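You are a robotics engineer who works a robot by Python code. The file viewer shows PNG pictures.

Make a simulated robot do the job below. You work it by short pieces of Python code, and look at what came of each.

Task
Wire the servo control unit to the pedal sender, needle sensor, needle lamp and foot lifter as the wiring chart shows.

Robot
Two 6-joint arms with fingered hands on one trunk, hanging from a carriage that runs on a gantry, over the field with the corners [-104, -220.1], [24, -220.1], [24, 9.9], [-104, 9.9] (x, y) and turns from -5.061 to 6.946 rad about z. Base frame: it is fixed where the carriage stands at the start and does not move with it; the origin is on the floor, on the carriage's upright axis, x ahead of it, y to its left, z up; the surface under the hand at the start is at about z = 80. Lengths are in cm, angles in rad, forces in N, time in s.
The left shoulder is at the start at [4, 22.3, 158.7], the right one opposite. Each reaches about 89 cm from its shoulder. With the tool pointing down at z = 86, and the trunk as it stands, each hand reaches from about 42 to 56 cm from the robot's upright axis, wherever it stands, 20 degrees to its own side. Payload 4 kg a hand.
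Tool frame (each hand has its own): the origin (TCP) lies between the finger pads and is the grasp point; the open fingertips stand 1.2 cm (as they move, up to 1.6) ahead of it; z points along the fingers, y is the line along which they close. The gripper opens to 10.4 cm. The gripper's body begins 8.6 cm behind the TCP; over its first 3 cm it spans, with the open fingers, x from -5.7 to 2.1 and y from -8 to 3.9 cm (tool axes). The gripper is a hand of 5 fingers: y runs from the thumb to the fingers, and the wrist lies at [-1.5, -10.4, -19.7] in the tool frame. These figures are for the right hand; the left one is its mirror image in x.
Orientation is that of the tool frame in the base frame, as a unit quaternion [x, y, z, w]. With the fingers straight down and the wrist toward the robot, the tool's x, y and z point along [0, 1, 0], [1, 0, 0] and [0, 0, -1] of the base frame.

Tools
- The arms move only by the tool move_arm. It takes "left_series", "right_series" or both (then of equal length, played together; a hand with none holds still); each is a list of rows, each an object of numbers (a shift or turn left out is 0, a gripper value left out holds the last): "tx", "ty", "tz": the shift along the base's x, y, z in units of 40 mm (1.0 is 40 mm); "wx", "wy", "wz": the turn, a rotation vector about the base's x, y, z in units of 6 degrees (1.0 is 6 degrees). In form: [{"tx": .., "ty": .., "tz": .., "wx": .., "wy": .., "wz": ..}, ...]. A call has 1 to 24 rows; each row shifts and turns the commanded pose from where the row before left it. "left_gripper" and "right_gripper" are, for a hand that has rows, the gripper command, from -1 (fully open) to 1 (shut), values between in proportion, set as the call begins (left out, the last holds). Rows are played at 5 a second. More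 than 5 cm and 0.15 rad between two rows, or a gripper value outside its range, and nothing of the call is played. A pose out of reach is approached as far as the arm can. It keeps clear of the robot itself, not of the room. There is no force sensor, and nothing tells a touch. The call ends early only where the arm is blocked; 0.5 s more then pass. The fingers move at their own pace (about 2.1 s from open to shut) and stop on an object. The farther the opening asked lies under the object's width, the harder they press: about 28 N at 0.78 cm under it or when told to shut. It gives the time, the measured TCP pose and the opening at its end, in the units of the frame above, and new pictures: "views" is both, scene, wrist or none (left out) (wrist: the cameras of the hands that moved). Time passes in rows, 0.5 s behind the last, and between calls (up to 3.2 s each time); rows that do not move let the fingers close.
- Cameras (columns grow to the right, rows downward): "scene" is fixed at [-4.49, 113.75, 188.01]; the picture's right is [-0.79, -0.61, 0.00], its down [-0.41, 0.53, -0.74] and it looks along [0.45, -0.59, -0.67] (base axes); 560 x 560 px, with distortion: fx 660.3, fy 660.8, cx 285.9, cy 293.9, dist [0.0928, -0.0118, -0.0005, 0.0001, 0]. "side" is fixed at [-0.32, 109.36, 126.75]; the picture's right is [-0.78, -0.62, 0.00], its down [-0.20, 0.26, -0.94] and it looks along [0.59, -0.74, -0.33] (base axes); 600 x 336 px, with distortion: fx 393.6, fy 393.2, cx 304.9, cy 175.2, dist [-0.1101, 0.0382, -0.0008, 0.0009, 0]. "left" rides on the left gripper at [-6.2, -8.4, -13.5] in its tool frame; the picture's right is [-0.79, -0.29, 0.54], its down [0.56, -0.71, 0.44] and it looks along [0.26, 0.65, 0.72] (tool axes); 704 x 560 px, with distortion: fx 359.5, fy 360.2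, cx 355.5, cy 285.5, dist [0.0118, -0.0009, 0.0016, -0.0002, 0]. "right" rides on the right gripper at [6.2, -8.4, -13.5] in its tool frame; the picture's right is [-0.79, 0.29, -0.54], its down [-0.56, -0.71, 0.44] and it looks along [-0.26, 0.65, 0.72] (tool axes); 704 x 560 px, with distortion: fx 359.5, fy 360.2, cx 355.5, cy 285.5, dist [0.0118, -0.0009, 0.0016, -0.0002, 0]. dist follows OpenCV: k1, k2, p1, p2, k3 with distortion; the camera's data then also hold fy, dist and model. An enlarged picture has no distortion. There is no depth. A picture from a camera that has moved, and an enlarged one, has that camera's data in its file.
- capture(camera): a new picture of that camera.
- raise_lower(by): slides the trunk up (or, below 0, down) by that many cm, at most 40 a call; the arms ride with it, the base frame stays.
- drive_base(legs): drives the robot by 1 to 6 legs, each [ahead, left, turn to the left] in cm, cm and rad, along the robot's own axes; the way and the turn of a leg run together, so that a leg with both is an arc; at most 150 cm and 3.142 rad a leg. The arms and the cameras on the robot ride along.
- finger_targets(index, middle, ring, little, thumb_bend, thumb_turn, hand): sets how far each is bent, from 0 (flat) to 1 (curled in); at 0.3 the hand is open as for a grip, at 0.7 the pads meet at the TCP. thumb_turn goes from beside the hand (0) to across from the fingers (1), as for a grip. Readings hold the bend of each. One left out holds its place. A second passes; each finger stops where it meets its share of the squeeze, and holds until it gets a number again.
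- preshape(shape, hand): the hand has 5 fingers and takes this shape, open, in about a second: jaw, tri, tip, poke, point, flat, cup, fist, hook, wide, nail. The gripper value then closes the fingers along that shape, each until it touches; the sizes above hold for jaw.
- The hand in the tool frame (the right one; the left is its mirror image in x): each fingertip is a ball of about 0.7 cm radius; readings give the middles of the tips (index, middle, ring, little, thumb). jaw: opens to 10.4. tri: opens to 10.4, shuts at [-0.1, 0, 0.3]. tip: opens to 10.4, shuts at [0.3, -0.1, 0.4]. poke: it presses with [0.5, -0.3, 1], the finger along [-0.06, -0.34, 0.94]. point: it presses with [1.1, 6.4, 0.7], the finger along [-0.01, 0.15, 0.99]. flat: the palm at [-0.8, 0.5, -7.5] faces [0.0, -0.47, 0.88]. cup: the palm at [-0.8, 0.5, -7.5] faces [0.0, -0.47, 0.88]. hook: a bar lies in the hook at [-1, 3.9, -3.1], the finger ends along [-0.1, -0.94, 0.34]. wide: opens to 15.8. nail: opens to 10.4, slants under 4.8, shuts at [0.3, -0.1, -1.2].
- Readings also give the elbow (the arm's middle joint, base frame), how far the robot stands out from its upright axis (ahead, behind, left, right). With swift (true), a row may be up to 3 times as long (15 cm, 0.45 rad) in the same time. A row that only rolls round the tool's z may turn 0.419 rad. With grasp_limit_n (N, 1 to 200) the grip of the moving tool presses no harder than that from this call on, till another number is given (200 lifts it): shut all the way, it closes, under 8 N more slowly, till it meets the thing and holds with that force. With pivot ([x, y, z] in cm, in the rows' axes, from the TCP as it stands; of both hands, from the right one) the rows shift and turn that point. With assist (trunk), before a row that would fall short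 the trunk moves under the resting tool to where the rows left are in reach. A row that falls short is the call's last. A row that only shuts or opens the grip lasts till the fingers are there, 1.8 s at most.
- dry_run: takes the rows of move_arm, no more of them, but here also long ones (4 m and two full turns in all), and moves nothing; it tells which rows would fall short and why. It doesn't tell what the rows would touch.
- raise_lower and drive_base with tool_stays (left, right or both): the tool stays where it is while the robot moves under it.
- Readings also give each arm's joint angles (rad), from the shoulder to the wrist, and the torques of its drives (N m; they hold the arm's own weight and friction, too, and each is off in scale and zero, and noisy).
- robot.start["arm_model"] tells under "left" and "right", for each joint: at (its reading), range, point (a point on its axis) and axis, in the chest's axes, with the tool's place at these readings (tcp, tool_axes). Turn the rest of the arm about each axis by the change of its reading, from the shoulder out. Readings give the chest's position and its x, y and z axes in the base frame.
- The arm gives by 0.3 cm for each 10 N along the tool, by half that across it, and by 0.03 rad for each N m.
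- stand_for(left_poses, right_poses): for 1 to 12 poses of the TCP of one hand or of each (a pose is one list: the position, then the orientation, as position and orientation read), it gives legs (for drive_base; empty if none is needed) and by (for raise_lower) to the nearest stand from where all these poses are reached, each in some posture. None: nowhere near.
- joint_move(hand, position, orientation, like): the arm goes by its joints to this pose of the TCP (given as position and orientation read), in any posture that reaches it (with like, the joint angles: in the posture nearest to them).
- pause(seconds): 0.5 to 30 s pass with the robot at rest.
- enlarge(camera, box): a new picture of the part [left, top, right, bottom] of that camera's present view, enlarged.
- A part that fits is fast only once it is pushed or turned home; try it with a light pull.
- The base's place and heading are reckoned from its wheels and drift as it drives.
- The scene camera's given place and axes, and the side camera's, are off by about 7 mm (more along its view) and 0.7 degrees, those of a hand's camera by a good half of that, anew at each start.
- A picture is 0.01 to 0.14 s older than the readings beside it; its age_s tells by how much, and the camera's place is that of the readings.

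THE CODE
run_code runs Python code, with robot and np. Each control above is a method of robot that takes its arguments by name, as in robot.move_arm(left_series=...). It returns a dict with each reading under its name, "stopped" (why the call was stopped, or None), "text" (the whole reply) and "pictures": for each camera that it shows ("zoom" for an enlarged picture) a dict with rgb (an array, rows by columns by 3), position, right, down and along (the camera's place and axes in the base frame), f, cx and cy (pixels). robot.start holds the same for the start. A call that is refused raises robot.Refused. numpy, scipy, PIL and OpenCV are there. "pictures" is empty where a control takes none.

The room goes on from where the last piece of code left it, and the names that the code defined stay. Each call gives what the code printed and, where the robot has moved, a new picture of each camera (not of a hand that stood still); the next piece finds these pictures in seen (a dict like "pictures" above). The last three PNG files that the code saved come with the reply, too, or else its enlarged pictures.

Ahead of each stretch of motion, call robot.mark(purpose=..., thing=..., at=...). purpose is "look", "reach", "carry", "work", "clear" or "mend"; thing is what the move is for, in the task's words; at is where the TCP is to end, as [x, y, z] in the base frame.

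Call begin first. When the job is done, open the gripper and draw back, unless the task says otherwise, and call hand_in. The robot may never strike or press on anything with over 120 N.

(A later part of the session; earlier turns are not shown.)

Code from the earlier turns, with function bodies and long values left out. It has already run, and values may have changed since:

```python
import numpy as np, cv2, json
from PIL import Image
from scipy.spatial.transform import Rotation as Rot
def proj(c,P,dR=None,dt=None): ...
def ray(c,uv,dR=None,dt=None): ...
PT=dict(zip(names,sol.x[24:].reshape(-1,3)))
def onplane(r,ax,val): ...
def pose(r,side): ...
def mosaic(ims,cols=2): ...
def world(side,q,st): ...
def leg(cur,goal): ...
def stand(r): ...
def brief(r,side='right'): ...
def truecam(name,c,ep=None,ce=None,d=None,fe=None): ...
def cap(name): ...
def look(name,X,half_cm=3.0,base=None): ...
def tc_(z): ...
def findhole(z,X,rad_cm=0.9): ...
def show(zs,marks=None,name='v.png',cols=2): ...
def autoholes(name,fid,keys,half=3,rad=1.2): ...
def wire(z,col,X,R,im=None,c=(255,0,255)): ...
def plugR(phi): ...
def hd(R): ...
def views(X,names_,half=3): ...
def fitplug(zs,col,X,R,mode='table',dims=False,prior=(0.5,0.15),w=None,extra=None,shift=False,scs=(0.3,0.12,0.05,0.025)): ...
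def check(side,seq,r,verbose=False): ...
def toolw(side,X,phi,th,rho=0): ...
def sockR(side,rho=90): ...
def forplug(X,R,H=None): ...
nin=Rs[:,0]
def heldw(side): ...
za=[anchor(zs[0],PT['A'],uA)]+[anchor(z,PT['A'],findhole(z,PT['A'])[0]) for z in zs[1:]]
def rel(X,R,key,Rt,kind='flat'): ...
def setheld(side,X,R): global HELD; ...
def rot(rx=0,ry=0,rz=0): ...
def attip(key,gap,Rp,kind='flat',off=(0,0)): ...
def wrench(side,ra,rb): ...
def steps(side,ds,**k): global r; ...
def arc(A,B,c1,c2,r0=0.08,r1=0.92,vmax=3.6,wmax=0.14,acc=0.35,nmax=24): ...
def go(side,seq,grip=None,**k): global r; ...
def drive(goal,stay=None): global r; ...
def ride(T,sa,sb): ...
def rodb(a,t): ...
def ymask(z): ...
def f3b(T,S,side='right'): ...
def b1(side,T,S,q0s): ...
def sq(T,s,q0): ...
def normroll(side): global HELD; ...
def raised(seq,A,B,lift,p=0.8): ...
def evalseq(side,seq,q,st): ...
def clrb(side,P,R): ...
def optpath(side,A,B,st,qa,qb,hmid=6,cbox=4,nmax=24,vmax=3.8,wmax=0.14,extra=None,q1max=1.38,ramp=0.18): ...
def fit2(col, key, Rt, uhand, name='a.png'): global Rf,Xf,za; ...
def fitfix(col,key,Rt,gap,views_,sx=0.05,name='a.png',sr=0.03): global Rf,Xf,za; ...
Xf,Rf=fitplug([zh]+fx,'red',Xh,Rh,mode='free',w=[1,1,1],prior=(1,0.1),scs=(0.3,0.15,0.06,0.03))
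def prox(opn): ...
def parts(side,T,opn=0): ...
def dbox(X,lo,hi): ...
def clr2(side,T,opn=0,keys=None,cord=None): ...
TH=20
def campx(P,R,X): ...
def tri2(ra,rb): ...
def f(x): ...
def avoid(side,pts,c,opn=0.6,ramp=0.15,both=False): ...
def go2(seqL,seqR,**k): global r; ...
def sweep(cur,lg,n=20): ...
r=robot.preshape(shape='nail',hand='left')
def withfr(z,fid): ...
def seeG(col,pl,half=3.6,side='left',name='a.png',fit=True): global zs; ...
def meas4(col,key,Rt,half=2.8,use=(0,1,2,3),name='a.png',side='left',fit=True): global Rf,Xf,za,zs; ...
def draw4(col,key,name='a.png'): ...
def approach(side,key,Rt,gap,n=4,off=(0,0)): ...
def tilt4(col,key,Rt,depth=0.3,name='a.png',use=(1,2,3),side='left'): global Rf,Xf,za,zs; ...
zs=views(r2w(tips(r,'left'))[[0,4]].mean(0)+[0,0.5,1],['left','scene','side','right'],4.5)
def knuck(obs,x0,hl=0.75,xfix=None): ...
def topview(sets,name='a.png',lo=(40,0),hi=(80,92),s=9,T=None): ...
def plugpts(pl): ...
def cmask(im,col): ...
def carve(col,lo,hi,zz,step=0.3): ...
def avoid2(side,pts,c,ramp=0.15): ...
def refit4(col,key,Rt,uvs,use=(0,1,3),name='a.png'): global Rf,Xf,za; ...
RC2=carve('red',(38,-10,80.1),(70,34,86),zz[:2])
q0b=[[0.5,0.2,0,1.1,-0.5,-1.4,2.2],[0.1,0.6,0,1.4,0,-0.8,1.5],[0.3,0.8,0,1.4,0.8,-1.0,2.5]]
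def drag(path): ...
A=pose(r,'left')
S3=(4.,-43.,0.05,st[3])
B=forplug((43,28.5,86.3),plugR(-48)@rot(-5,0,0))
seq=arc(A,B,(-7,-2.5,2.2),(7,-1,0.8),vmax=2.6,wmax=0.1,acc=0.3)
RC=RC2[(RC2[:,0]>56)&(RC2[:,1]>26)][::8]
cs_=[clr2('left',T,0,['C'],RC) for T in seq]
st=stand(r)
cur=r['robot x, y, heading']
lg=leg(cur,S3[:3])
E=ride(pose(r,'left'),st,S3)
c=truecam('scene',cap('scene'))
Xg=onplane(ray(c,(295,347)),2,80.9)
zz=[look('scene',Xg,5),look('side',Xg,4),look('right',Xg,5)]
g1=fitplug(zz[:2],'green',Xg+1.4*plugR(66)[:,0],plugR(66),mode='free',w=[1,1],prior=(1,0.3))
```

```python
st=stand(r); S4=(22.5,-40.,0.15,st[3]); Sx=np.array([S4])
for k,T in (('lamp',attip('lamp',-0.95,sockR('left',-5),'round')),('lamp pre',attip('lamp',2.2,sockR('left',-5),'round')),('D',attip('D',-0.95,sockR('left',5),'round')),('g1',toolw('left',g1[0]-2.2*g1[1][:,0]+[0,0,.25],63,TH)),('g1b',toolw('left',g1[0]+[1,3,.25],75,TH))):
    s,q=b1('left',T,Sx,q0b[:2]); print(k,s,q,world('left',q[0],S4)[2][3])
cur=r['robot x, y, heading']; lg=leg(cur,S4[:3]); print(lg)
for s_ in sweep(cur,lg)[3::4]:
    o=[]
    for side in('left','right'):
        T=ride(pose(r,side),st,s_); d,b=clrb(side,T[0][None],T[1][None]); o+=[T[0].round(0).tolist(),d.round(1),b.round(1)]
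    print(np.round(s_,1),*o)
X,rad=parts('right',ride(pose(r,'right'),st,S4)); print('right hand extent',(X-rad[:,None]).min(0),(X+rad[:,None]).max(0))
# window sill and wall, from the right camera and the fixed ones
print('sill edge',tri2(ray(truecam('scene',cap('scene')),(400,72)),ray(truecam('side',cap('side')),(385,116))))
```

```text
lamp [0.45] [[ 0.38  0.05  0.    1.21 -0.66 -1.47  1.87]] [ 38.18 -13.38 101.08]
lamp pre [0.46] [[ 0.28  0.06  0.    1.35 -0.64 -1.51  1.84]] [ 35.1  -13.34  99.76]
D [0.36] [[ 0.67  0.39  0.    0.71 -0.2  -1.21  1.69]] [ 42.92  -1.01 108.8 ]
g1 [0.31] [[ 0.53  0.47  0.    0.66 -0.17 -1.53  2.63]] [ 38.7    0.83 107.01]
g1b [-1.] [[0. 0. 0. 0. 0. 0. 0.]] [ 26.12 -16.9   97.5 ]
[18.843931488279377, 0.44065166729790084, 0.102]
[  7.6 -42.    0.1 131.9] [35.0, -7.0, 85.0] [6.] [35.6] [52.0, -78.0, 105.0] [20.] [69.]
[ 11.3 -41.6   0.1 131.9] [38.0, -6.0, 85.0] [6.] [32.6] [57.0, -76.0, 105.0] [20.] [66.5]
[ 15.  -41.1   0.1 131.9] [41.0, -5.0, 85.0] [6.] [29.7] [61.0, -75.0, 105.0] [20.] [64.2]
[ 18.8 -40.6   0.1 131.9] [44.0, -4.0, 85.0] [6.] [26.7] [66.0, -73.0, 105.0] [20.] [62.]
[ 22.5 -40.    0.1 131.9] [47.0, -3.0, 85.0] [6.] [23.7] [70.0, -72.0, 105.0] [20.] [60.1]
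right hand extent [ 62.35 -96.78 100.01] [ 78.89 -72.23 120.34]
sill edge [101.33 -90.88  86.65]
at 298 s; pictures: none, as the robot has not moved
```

```python
S=np.array([(x,y,h,st[3]) for x in (21,23) for y in np.arange(-42,-29,1.5) for h in np.arange(0.0,0.41,0.05)])
TT={'lamp':attip('lamp',-0.95,sockR('left',-5),'round'),'D':attip('D',-0.95,sockR('left',5),'round'),'g1':toolw('left',g1[0]-2.2*g1[1][:,0]+[0,0,.25],63,TH),'g1f':toolw('left',g1[0]+1.5*g1[1][:,0]+[0,0,.25],63,TH),'g1r':toolw('left',g1[0]-1.2*g1[1][:,0]+[0,0,.25],72,TH)}
res={k:b1('left',T,S,q0b[:2]) for k,T in TT.items()}; s=np.min([v[0] for v in res.values()],0)
for i in np.argsort(-s)[:3]: print(S[i],[float(v[0][i].round(2)) for v in res.values()])
S4=tuple(S[s.argmax()]); assert s.max()>0.15
E=ride(pose(r,'left'),st,S4)
robot.mark(purpose='carry',thing='green plug to the needle lamp',at=attip('lamp',2.2,sockR('left',-5),'round')[0].round(1).tolist())
drive(S4[:3]); brief(r,'left')
zz=[look('scene',np.array([54,32,81.]),8),look('side',np.array([54,32,81.]),6)]; show(zz,None,'b.png')
```

```text
[ 23.   -34.5    0.2  131.91] [0.29, 0.57, 0.32, 0.28, 0.22]
[ 23.   -36.     0.15 131.91] [0.37, 0.59, 0.33, 0.28, 0.22]
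[ 23.   -37.5    0.1  131.91] [0.45, 0.61, 0.31, 0.26, 0.22]
t 300.1 stop None pos [72.76, -63.51, 104.65] quat [-0.683, 0.2, 0.11, 0.694] open 2.72 q [0.028, 1.194, 0.0, 1.663, 2.176, -1.52, 2.22] base [23.33, -34.25, 0.202] chest [23.43, -34.43, 132.06]
t 300.1 stop None pos [45.76, 4.09, 85.56] quat [-0.03, 0.991, -0.069, 0.115] open 0.58 q [-0.428, -0.07, 0.0, 2.213, -0.52, -1.485, 1.433] base [23.33, -34.25, 0.202] chest [23.43, -34.43, 132.06]
at 301 s; pictures: scene, right, left, side, b.png
```

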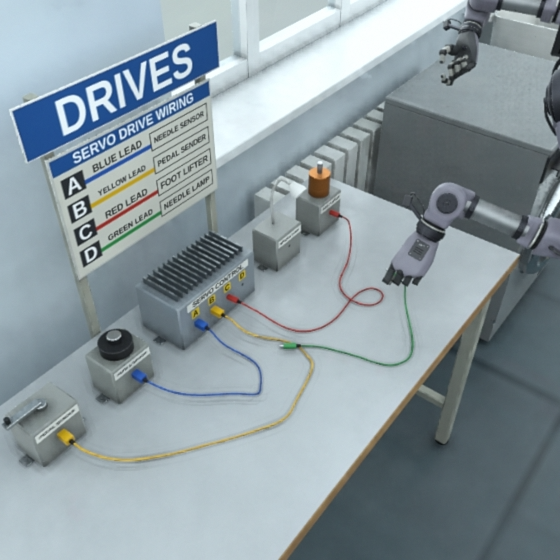

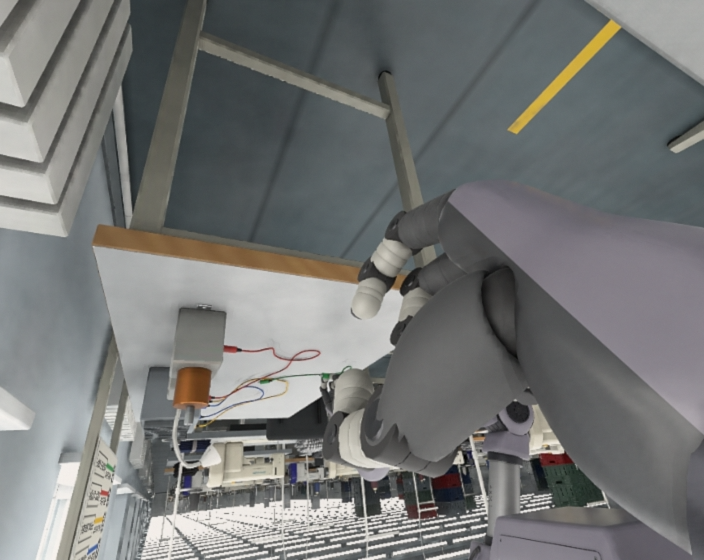

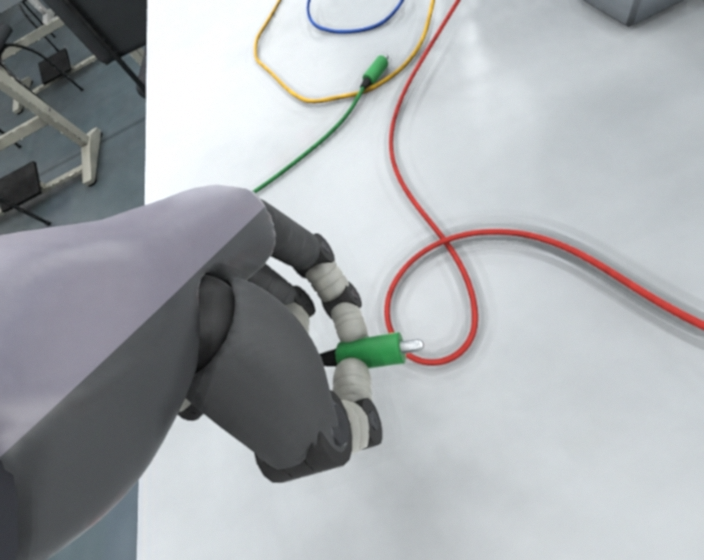

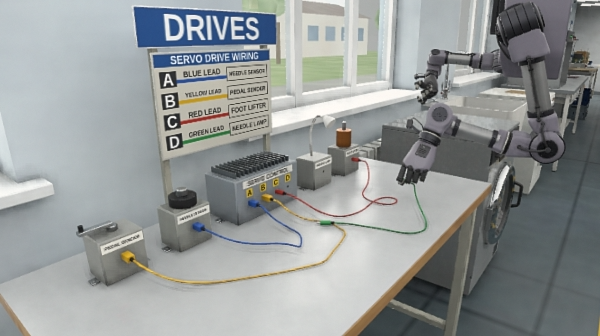

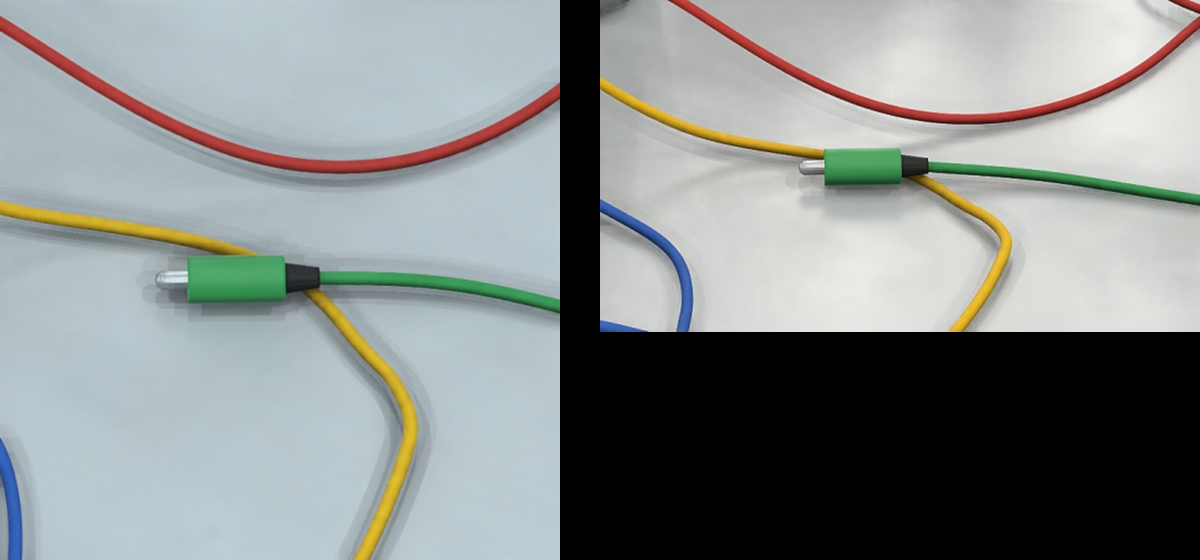

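```python
st=stand(r); A=pose(r,'left'); Rm=sockR('left',-4); B=attip('lamp',2.6,Rm,'round')
seq=arc(A,B,(6,2,1.2),(-6,0,0.6),vmax=2.4,wmax=0.1,acc=0.3); print(len(seq))
RC=RC2[::8]
cs_=[clr2('left',T,0,['lifter'],RC) for T in seq]; print([c['cord'][0] for c in cs_],[c['box'] for c in cs_])
assert check('left',seq,r)>0.2 and min(c['box'][0] for c in cs_)>2.5
go('left',seq)
zl=autoholes('left','l3',['lamp'],2.5)
Image.fromarray(zl[0]['rgb']).save('b.png')
def meas3(col,key,Rt,half=2.8,use=(0,1),name='a.png',side='left',uvs=None):
    global zs,za,Xf,Rf
    Xh,Rh=heldw(side); zs=views((Xh+PT[key])/2+[-0.7,0,0],[side,'scene','side','right'],half); za=list(zs)
    for i,z in enumerate(zs):
        uv,u=findhole(z,PT[key],0.5); print(z['name'],'hole',None if uv is None else uv.round(1),u.round(1))
    Xf,Rf=fitplug([za[i] for i in use],col,Xh,Rh,mode='free',w=[1]*len(use)); rel(Xf,Rf,key,Rt,'round'); print('moved in hand',Xf-Xh,np.degrees(Rot.from_matrix(Rf@Rh.T).as_rotvec()))
    draw4(col,key,name)
meas3('green','lamp',Rm,3.2)
```

```text
12
[4.12, 4.08, 4.33, 4.53, 3.83, 2.09, 1.42, 2.62, 2.4, 2.58, 3.34, 3.98] [(19.34, 22), (17.87, 22), (15.98, 22), (13.73, 22), (11.45, 22), (9.25, 22), (7.21, 22), (5.46, 22), (4.25, 22), (3.77, 22), (3.65, 28), (3.57, 28)]
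check: margin 0.29 max dq 0.1 lowest elbow/wrist 97.6 end q [ 0.25 -0.11  0.    1.39 -0.79 -1.51  1.82]
t 303.5 stop None pos [67.09, 9.03, 84.41] quat [-0.168, 0.976, 0.023, 0.139] open 0.58 q [0.246, -0.11, 0.0, 1.405, -0.789, -1.508, 1.815] base [23.38, -34.23, 0.202] chest [23.44, -34.42, 132.06]
  err [-0.13 -0.    0.04] [-0.07 -0.21 -0.07] tips [-0.71, 0.84, -1.15] [-0.05, -1.21, -1.42]
lamp None [351.31 282.34]
left hole None [585.6 256.6]
scene hole [147.1 220.8] [146.6 220.4]
side hole [216.1 148.7] [215.3 147.5]
right hole None [166.2 274. ]
tip rel socket [-2.78  0.1   0.13] front [-3.72  0.06  0.06] rot err deg (roll,pitch,yaw) [-1.15 -4.47  2.15]
moved in hand [-0.04  0.07  0.01] [-1.08 -4.26  2.22]
at 304 s; pictures: scene, left, side, b.png, a.png
```

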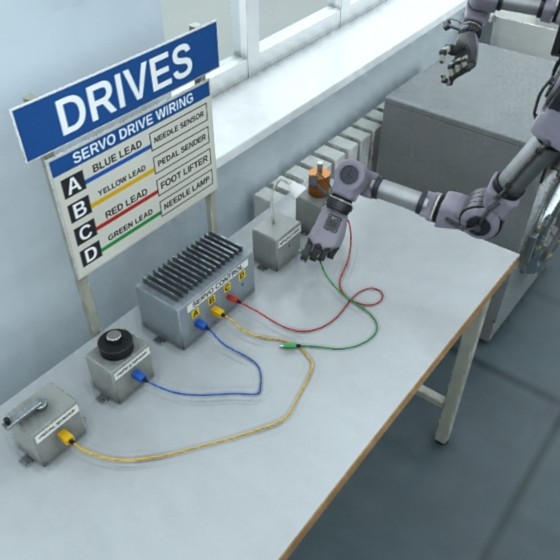

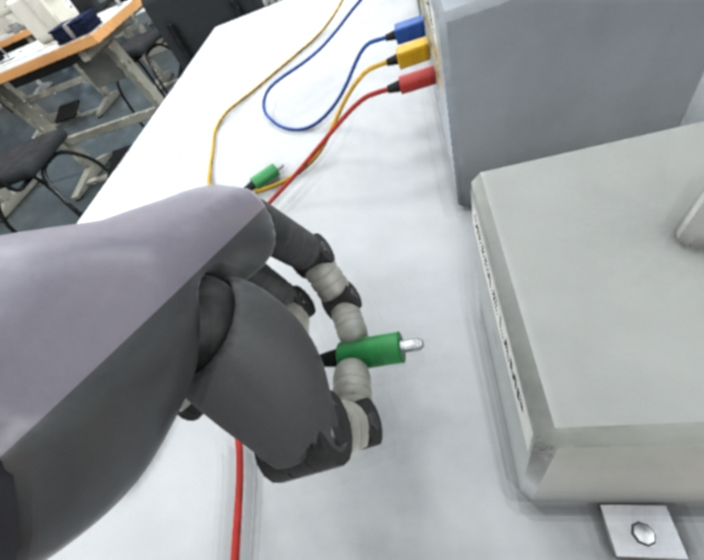

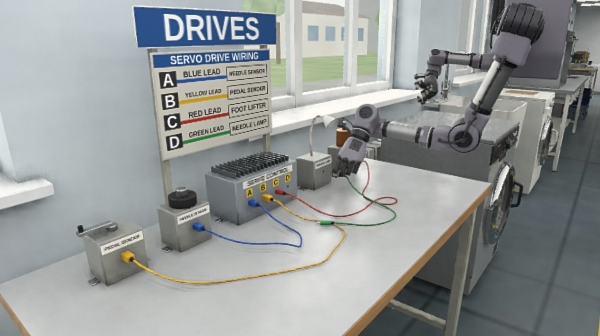

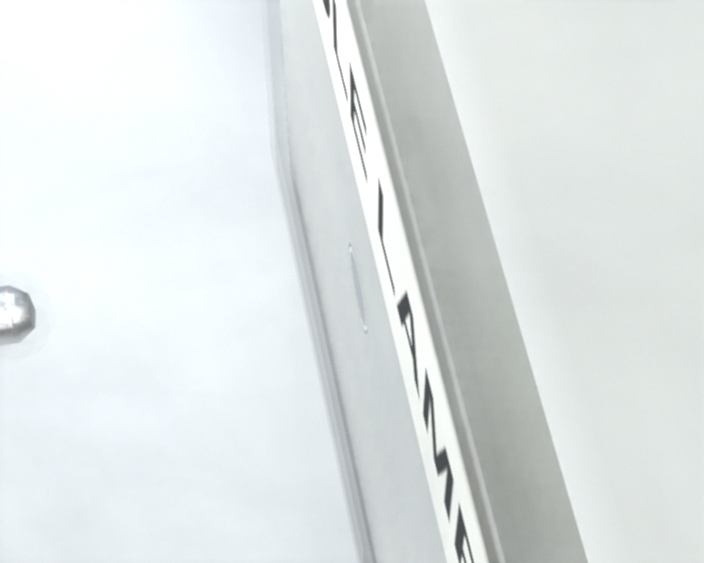

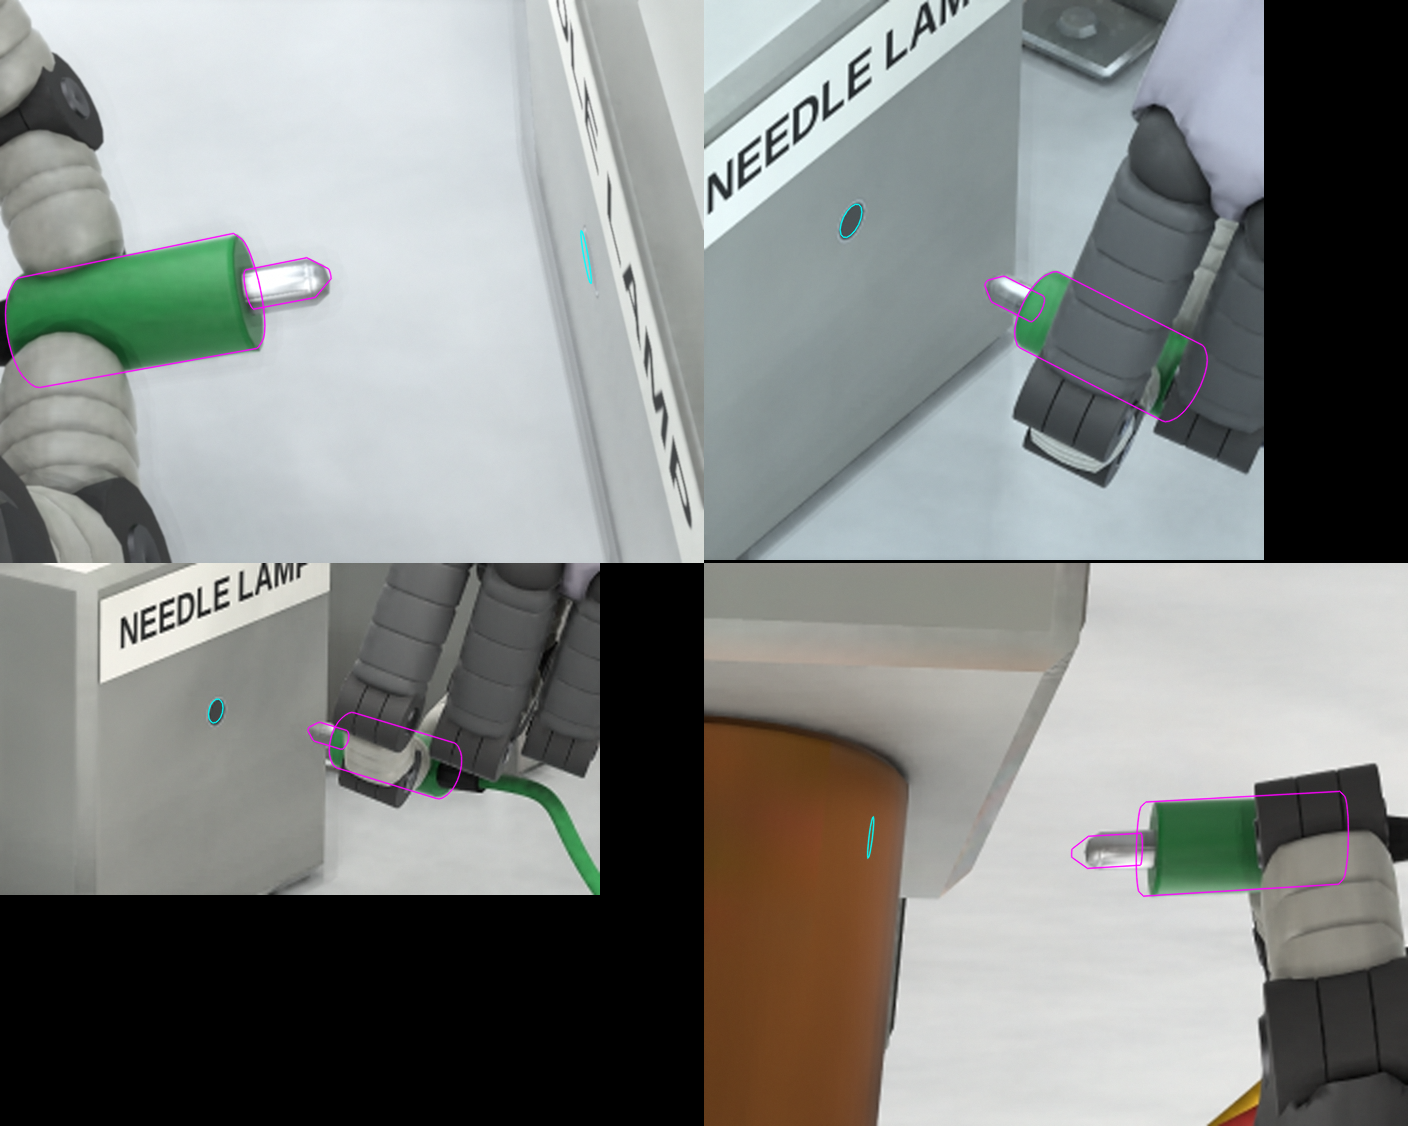

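```python
refit4('green','lamp',Rm,[(590.5,261.5),(147.1,220.8),(216.1,148.7),(166.2+12,274-1)],use=(0,1,2,3))
```

```text
left anchor shift px [4.9  4.95]
scene anchor shift px [0.47 0.39]
side anchor shift px [0.79 1.16]
right anchor shift px [11.97 -0.98]
tip rel socket [-2.8   0.15  0.14] front [-3.75  0.11  0.09] rot err deg (roll,pitch,yaw) [-1.06 -3.01  2.57]
at 304 s; pictures: a.png
```

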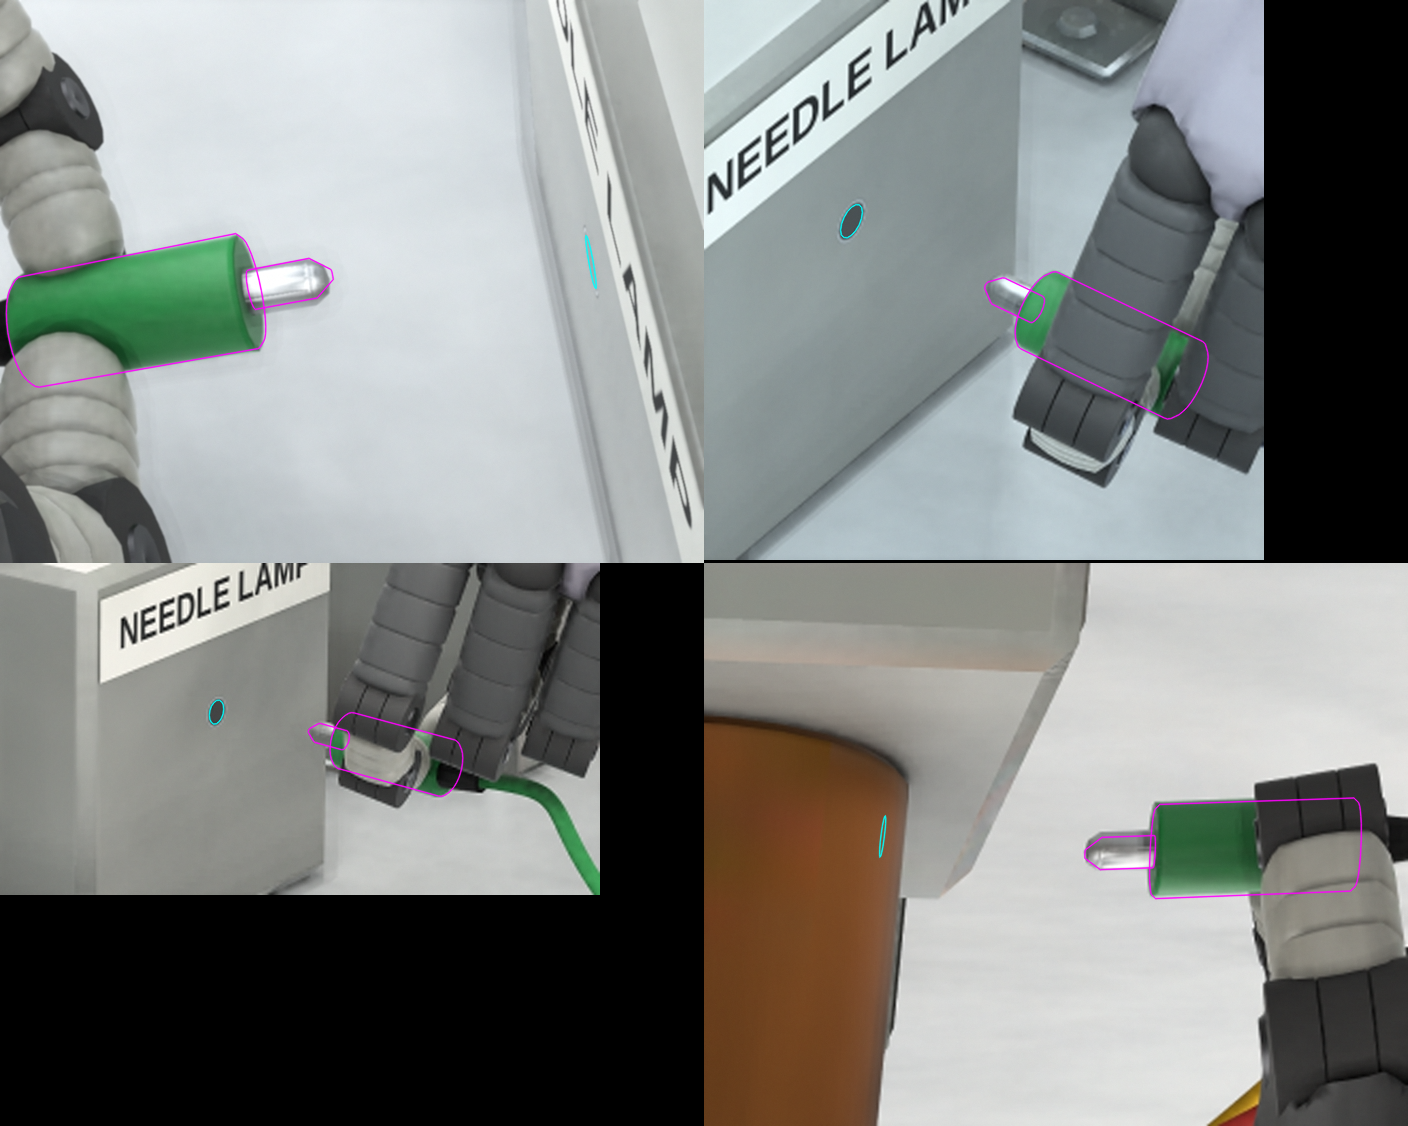

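```python
setheld('left',Xf,Rf); normroll('left'); T=attip('lamp',-1.4,Rm,'round'); X,rad=parts('left',T)
dl=np.linalg.norm(X-[71.5,9.2,102.3],axis=1)-3.2-rad; print(clr2('left',T,0),'lamp head',dl.min().round(1),dl.argmin(),b1('left',T,np.array([stand(r)]),q0b[:2]))
assert dl.min()>1.2 and clr2('left',T,0)['box'][0]>0.1
robot.mark(purpose='work',thing='green plug into the needle lamp socket',at=attip('lamp',-0.95,Rm,'round')[0].round(1).tolist())
approach('left','lamp',Rm,0.3,5)
meas3('green','lamp',Rm,2.8,use=(0,1,2))
```

```text
{'table': (5.16, 20), 'box': (0.55, 21)} lamp head 2.3 14 (array([0.29]), array([[ 0.38, -0.11,  0.  ,  1.21, -0.79, -1.49,  1.8 ]]))
shift [2.45 0.01 0.03] turn [-0.02  2.97 -2.6 ]
t 305.2 stop None pos [69.64, 8.94, 84.35] quat [-0.146, 0.983, 0.024, 0.113] open 0.58 q [0.337, -0.112, 0.0, 1.279, -0.791, -1.503, 1.782] base [23.38, -34.23, 0.202] chest [23.44, -34.42, 132.06]
  tips [-0.71, 0.84, -1.15] [-0.05, -1.21, -1.42]
left hole None [475. 251.]
scene hole [216.7 251.6] [215.9 251.6]
side hole None [250.4 154.5]
right hole None [252.  283.3]
tip rel socket [-0.19 -0.02 -0.41] front [-1.14 -0.05 -0.34] rot err deg (roll,pitch,yaw) [-1.4   4.01  2.02]
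moved in hand [ 0.01  0.04 -0.25] [-0.29  3.91  1.89]
at 305 s; pictures: scene, left, side, a.png
```

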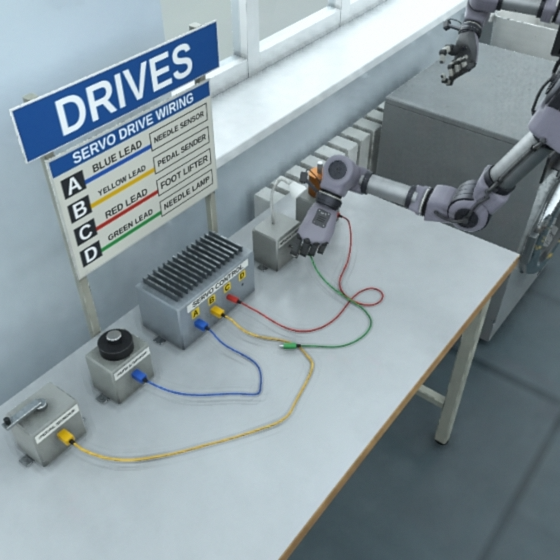

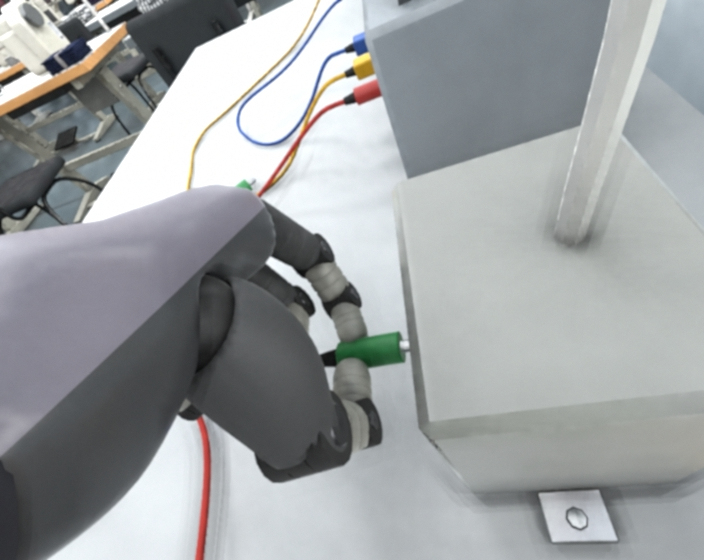

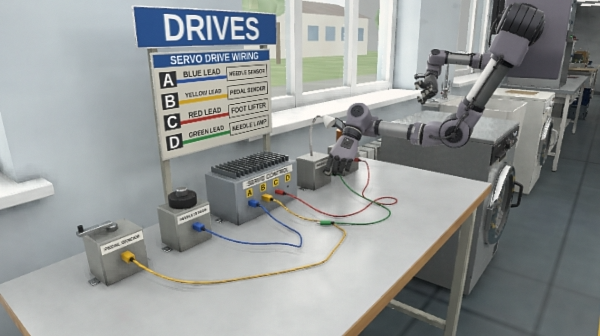

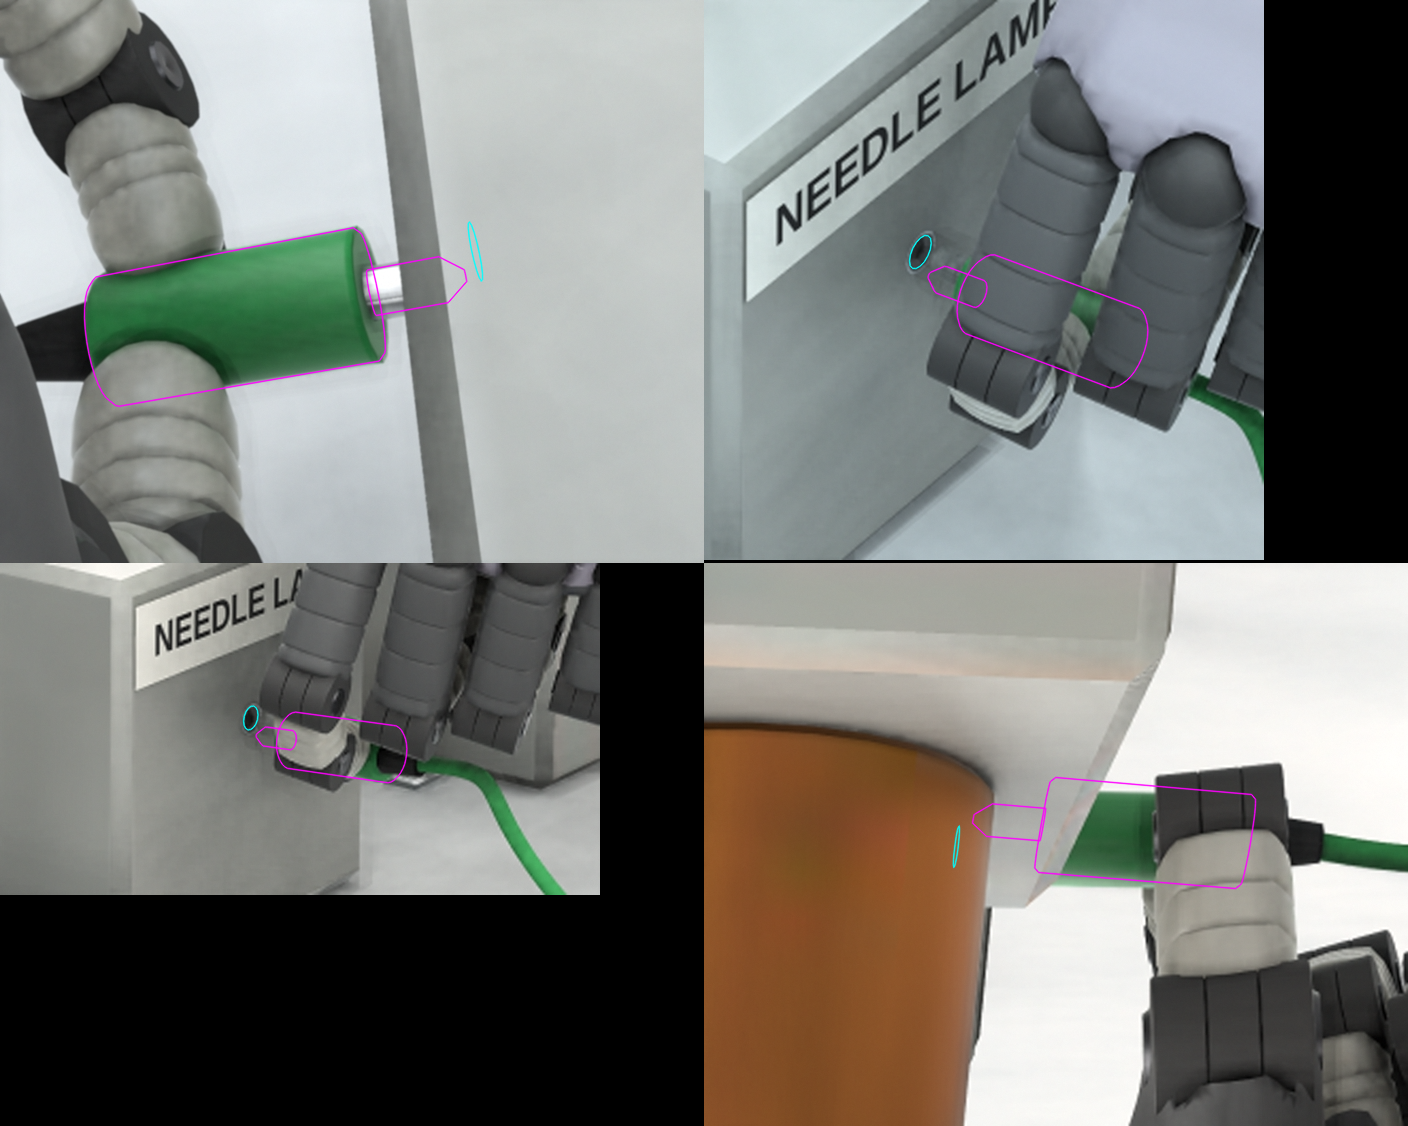

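```python
Xf,Rf=heldw('left'); rel(Xf,Rf,'lamp',Rm,'round')
refit4('green','lamp',Rm,[(475+5.6,251+5.6),(216.5,252),(251.2,155.6),(252+13.5,283.3-1)],use=(0,3))
def crop(z,X,name='b.png',w=70,k=5):
    u=proj(tc_(z),X); x0,y0=max(0,int(u[0]-w*0.6)),max(0,int(u[1]-w*0.7)); c=z['rgb'][y0:y0+int(w*1.5),x0:x0+2*w]; c=cv2.resize(c,None,fx=k,fy=k,interpolation=cv2.INTER_CUBIC)
    m=c.mean(); c=np.clip((c.astype(float)-m)*2.2+128,0,255).astype(np.uint8)
    a=np.linspace(0,2*np.pi,16,endpoint=False); p=np.concatenate([np.c_[np.full(16,x),q*np.cos(a),q*np.sin(a)] for x,q in((0,.23),(0.73,.23),(0.95,.06))])
    cv2.polylines(c,[(cv2.convexHull(((proj(tc_(z),Xf+p@Rf.T)-[x0,y0]+0.4)*k).astype(np.float32))*8).astype(np.int32)],True,(255,0,255),1,cv2.LINE_AA,3); return c
Image.fromarray(mosaic([crop(za[1],PT['lamp']),crop(za[2],PT['lamp'],w=45,k=7)],2)).save('b.png')
```

```text
tip rel socket [-0.2  -0.09 -0.09] front [-1.15 -0.09 -0.09] rot err deg (roll,pitch,yaw) [-1.12  0.11  0.09]
left anchor shift px [5.6  5.64]
scene anchor shift px [0.57 0.39]
side anchor shift px [0.79 1.06]
right anchor shift px [13.47 -0.96]
tip rel socket [-0.17 -0.1  -0.07] front [-1.12 -0.1  -0.07] rot err deg (roll,pitch,yaw) [-1.15 -0.23  0.39]
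at 305 s; pictures: a.png, b.png
```

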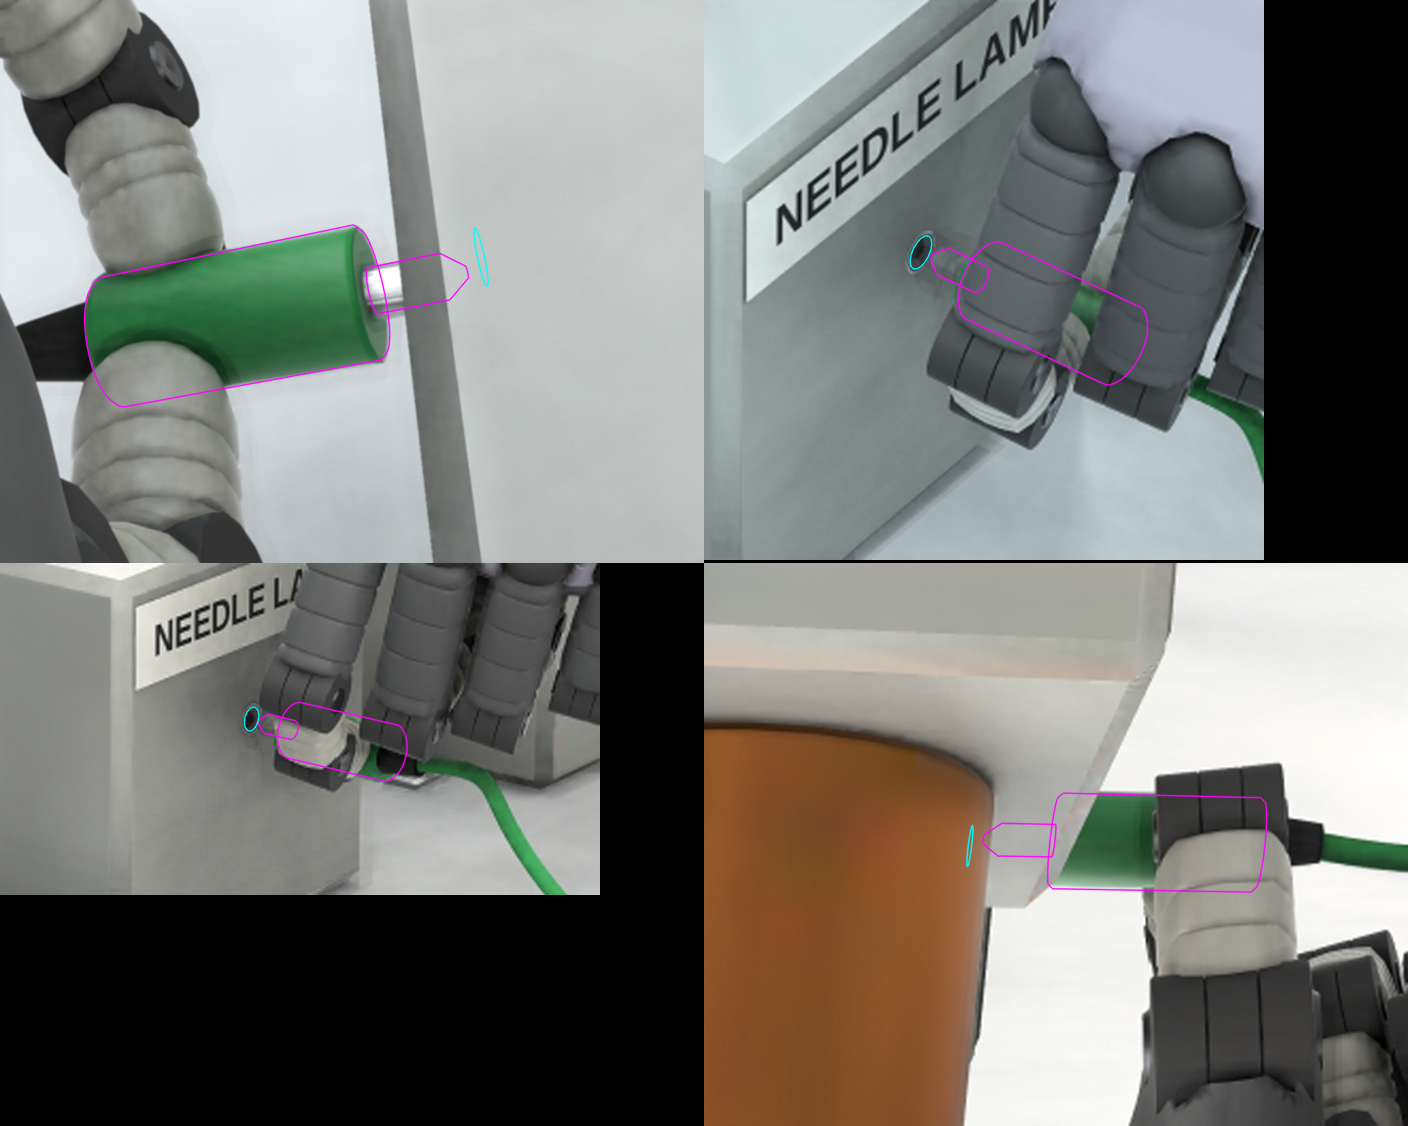

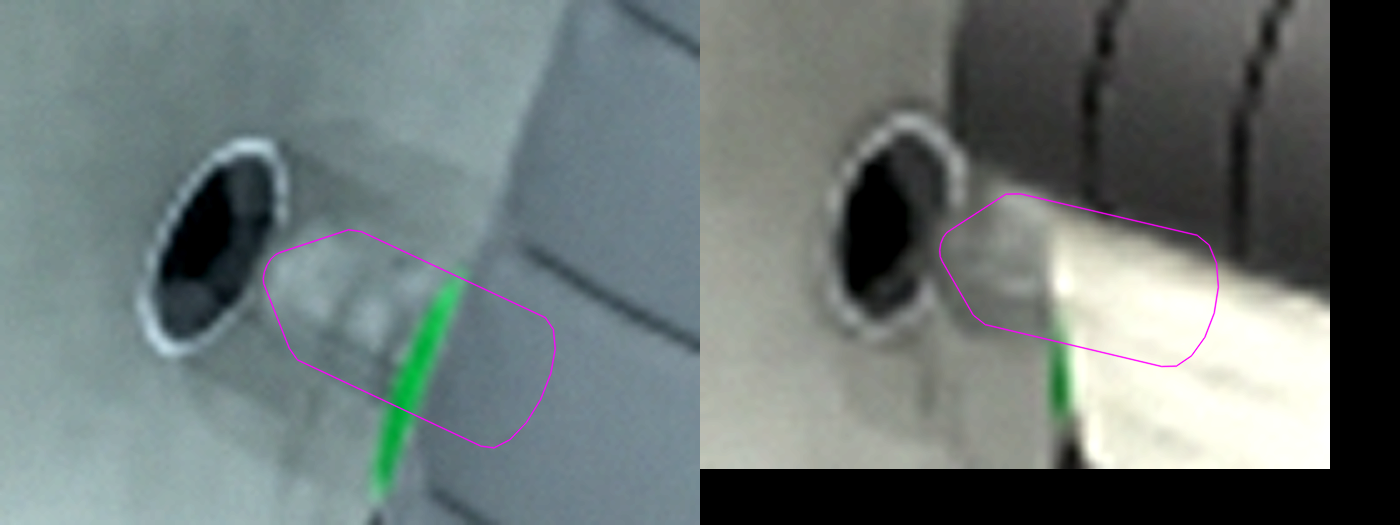

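```python
r0=r
steps('left',[((0.1,0.1,0.08),2),((0.55,0.0,0.03),2),((0.95,0.13,0.2),4)])
wrench('left',r,r0)
def tilt5(col,key,Rt,depth,shifts,use=(0,3),name='a.png',side='left'):
    global zs,za,Xf,Rf
    zs=views(PT[key]-nin*1.8,[side,'scene','side','right'],2.8); L=0.95
    za=[]
    for z,s in zip(zs,shifts): z=dict(z); z['cx']+=s[0]; z['cy']+=s[1]; za.append(z)
    def ex(X,R):
        m=X+R[:,0]*(L+max(0,(PT[key]-X)@nin))/2-PT[key]; return np.r_[m[1]/0.04,m[2]/0.04]
    Xf,Rf=fitplug([za[i] for i in use],col,PT[key]-nin*depth,Rt,mode='free',w=[1]*len(use),prior=(0.5,0.15),extra=ex,scs=(0.3,0.2,0.1,0.05,0.025)); rel(Xf,Rf,key,Rt,'round'); draw4(col,key,name)
SH=[(5.6,5.6),(0.6,0.4),(0.8,1.1),(13.5,-1)]
tilt5('green','lamp',Rm,0.2,SH,(0,1,2,3))
```

```text
t 307.3 stop None pos [70.65, 9.28, 84.47] quat [-0.147, 0.983, 0.025, 0.11] open 0.47 q [0.377, -0.108, 0.0, 1.227, -0.787, -1.501, 1.792] base [23.37, -34.23, 0.202] chest [23.25, -34.36, 131.9]
  tips [-0.68, 0.86, -1.1] [0.22, -1.13, -1.45]
dtau [ 6.49 -2.39  1.85  0.35  2.84  0.34] force by hand [13.49 -0.29  0.3 ] resid [ 0.1  -0.01 -0.16 -0.05 -0.11 -0.03]
tip rel socket [ 0.65 -0.   -0.  ] front [-0.3   0.09 -0.02] rot err deg (roll,pitch,yaw) [ 2.92 -1.11 -5.46]
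at 307 s; pictures: scene, left, side, a.png
```

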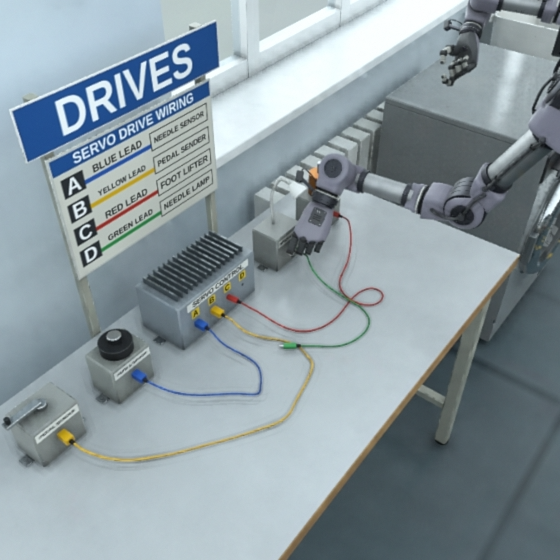

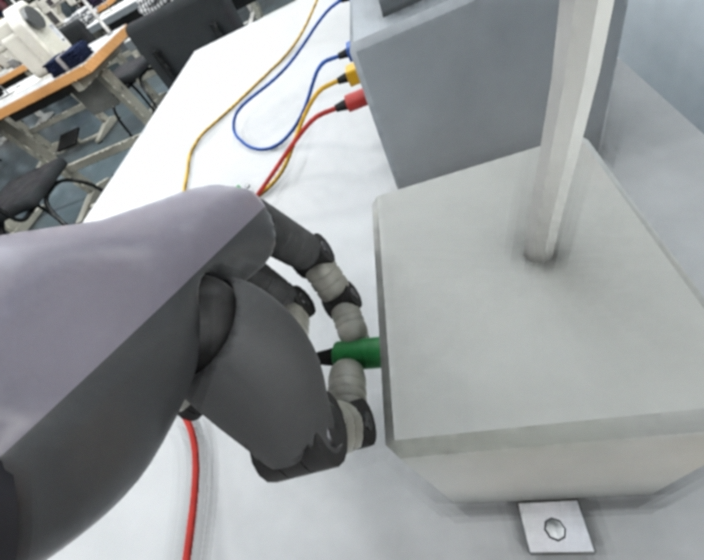

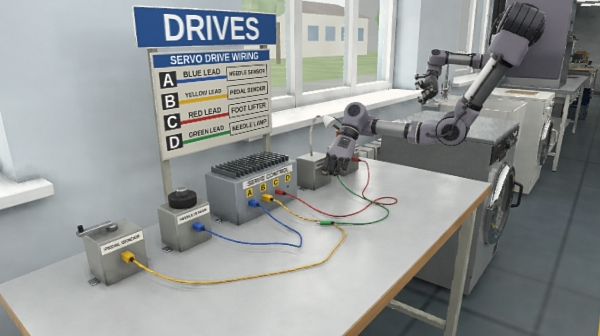

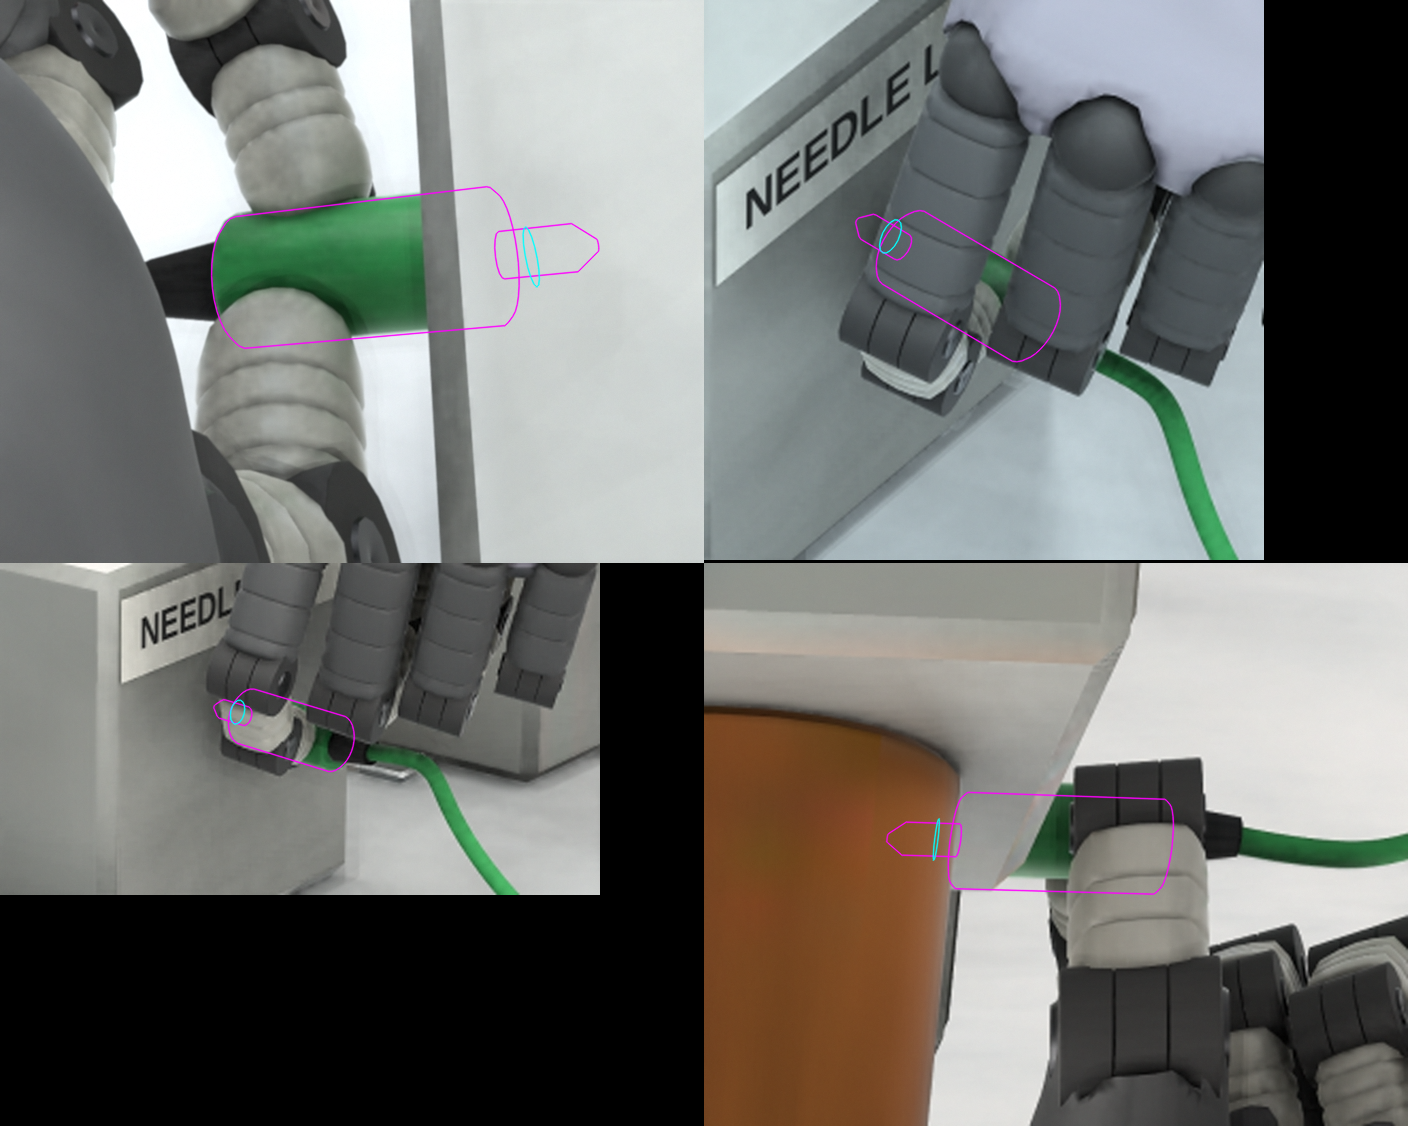

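```python
steps('left',[((0.05,-0.24,0.08),2),((0.35,-0.04,0.06),3)])
wrench('left',r,r0); SH[3]=(4.5,-10); tilt5('green','lamp',Rm,0.1,SH,(0,1,2))
```

```text
t 308.6 stop None pos [70.95, 9.06, 84.65] quat [-0.148, 0.983, 0.025, 0.11] open 0.42 q [0.387, -0.113, 0.0, 1.211, -0.792, -1.501, 1.799] base [23.37, -34.23, 0.202] chest [23.26, -34.35, 131.9]
  tips [-0.68, 0.86, -1.1] [0.22, -1.13, -1.45]
dtau [ 7.39 -3.11  1.42  0.43  2.8   0.26] force by hand [15.21 -0.89 -0.08] resid [ 0.46 -0.03 -0.68 -0.15 -0.51 -0.14]
tip rel socket [ 0.95  0.   -0.01] front [-0.   -0.    0.01] rot err deg (roll,pitch,yaw) [0.38 1.06 0.05]
at 309 s; pictures: scene, left, side, a.png
```

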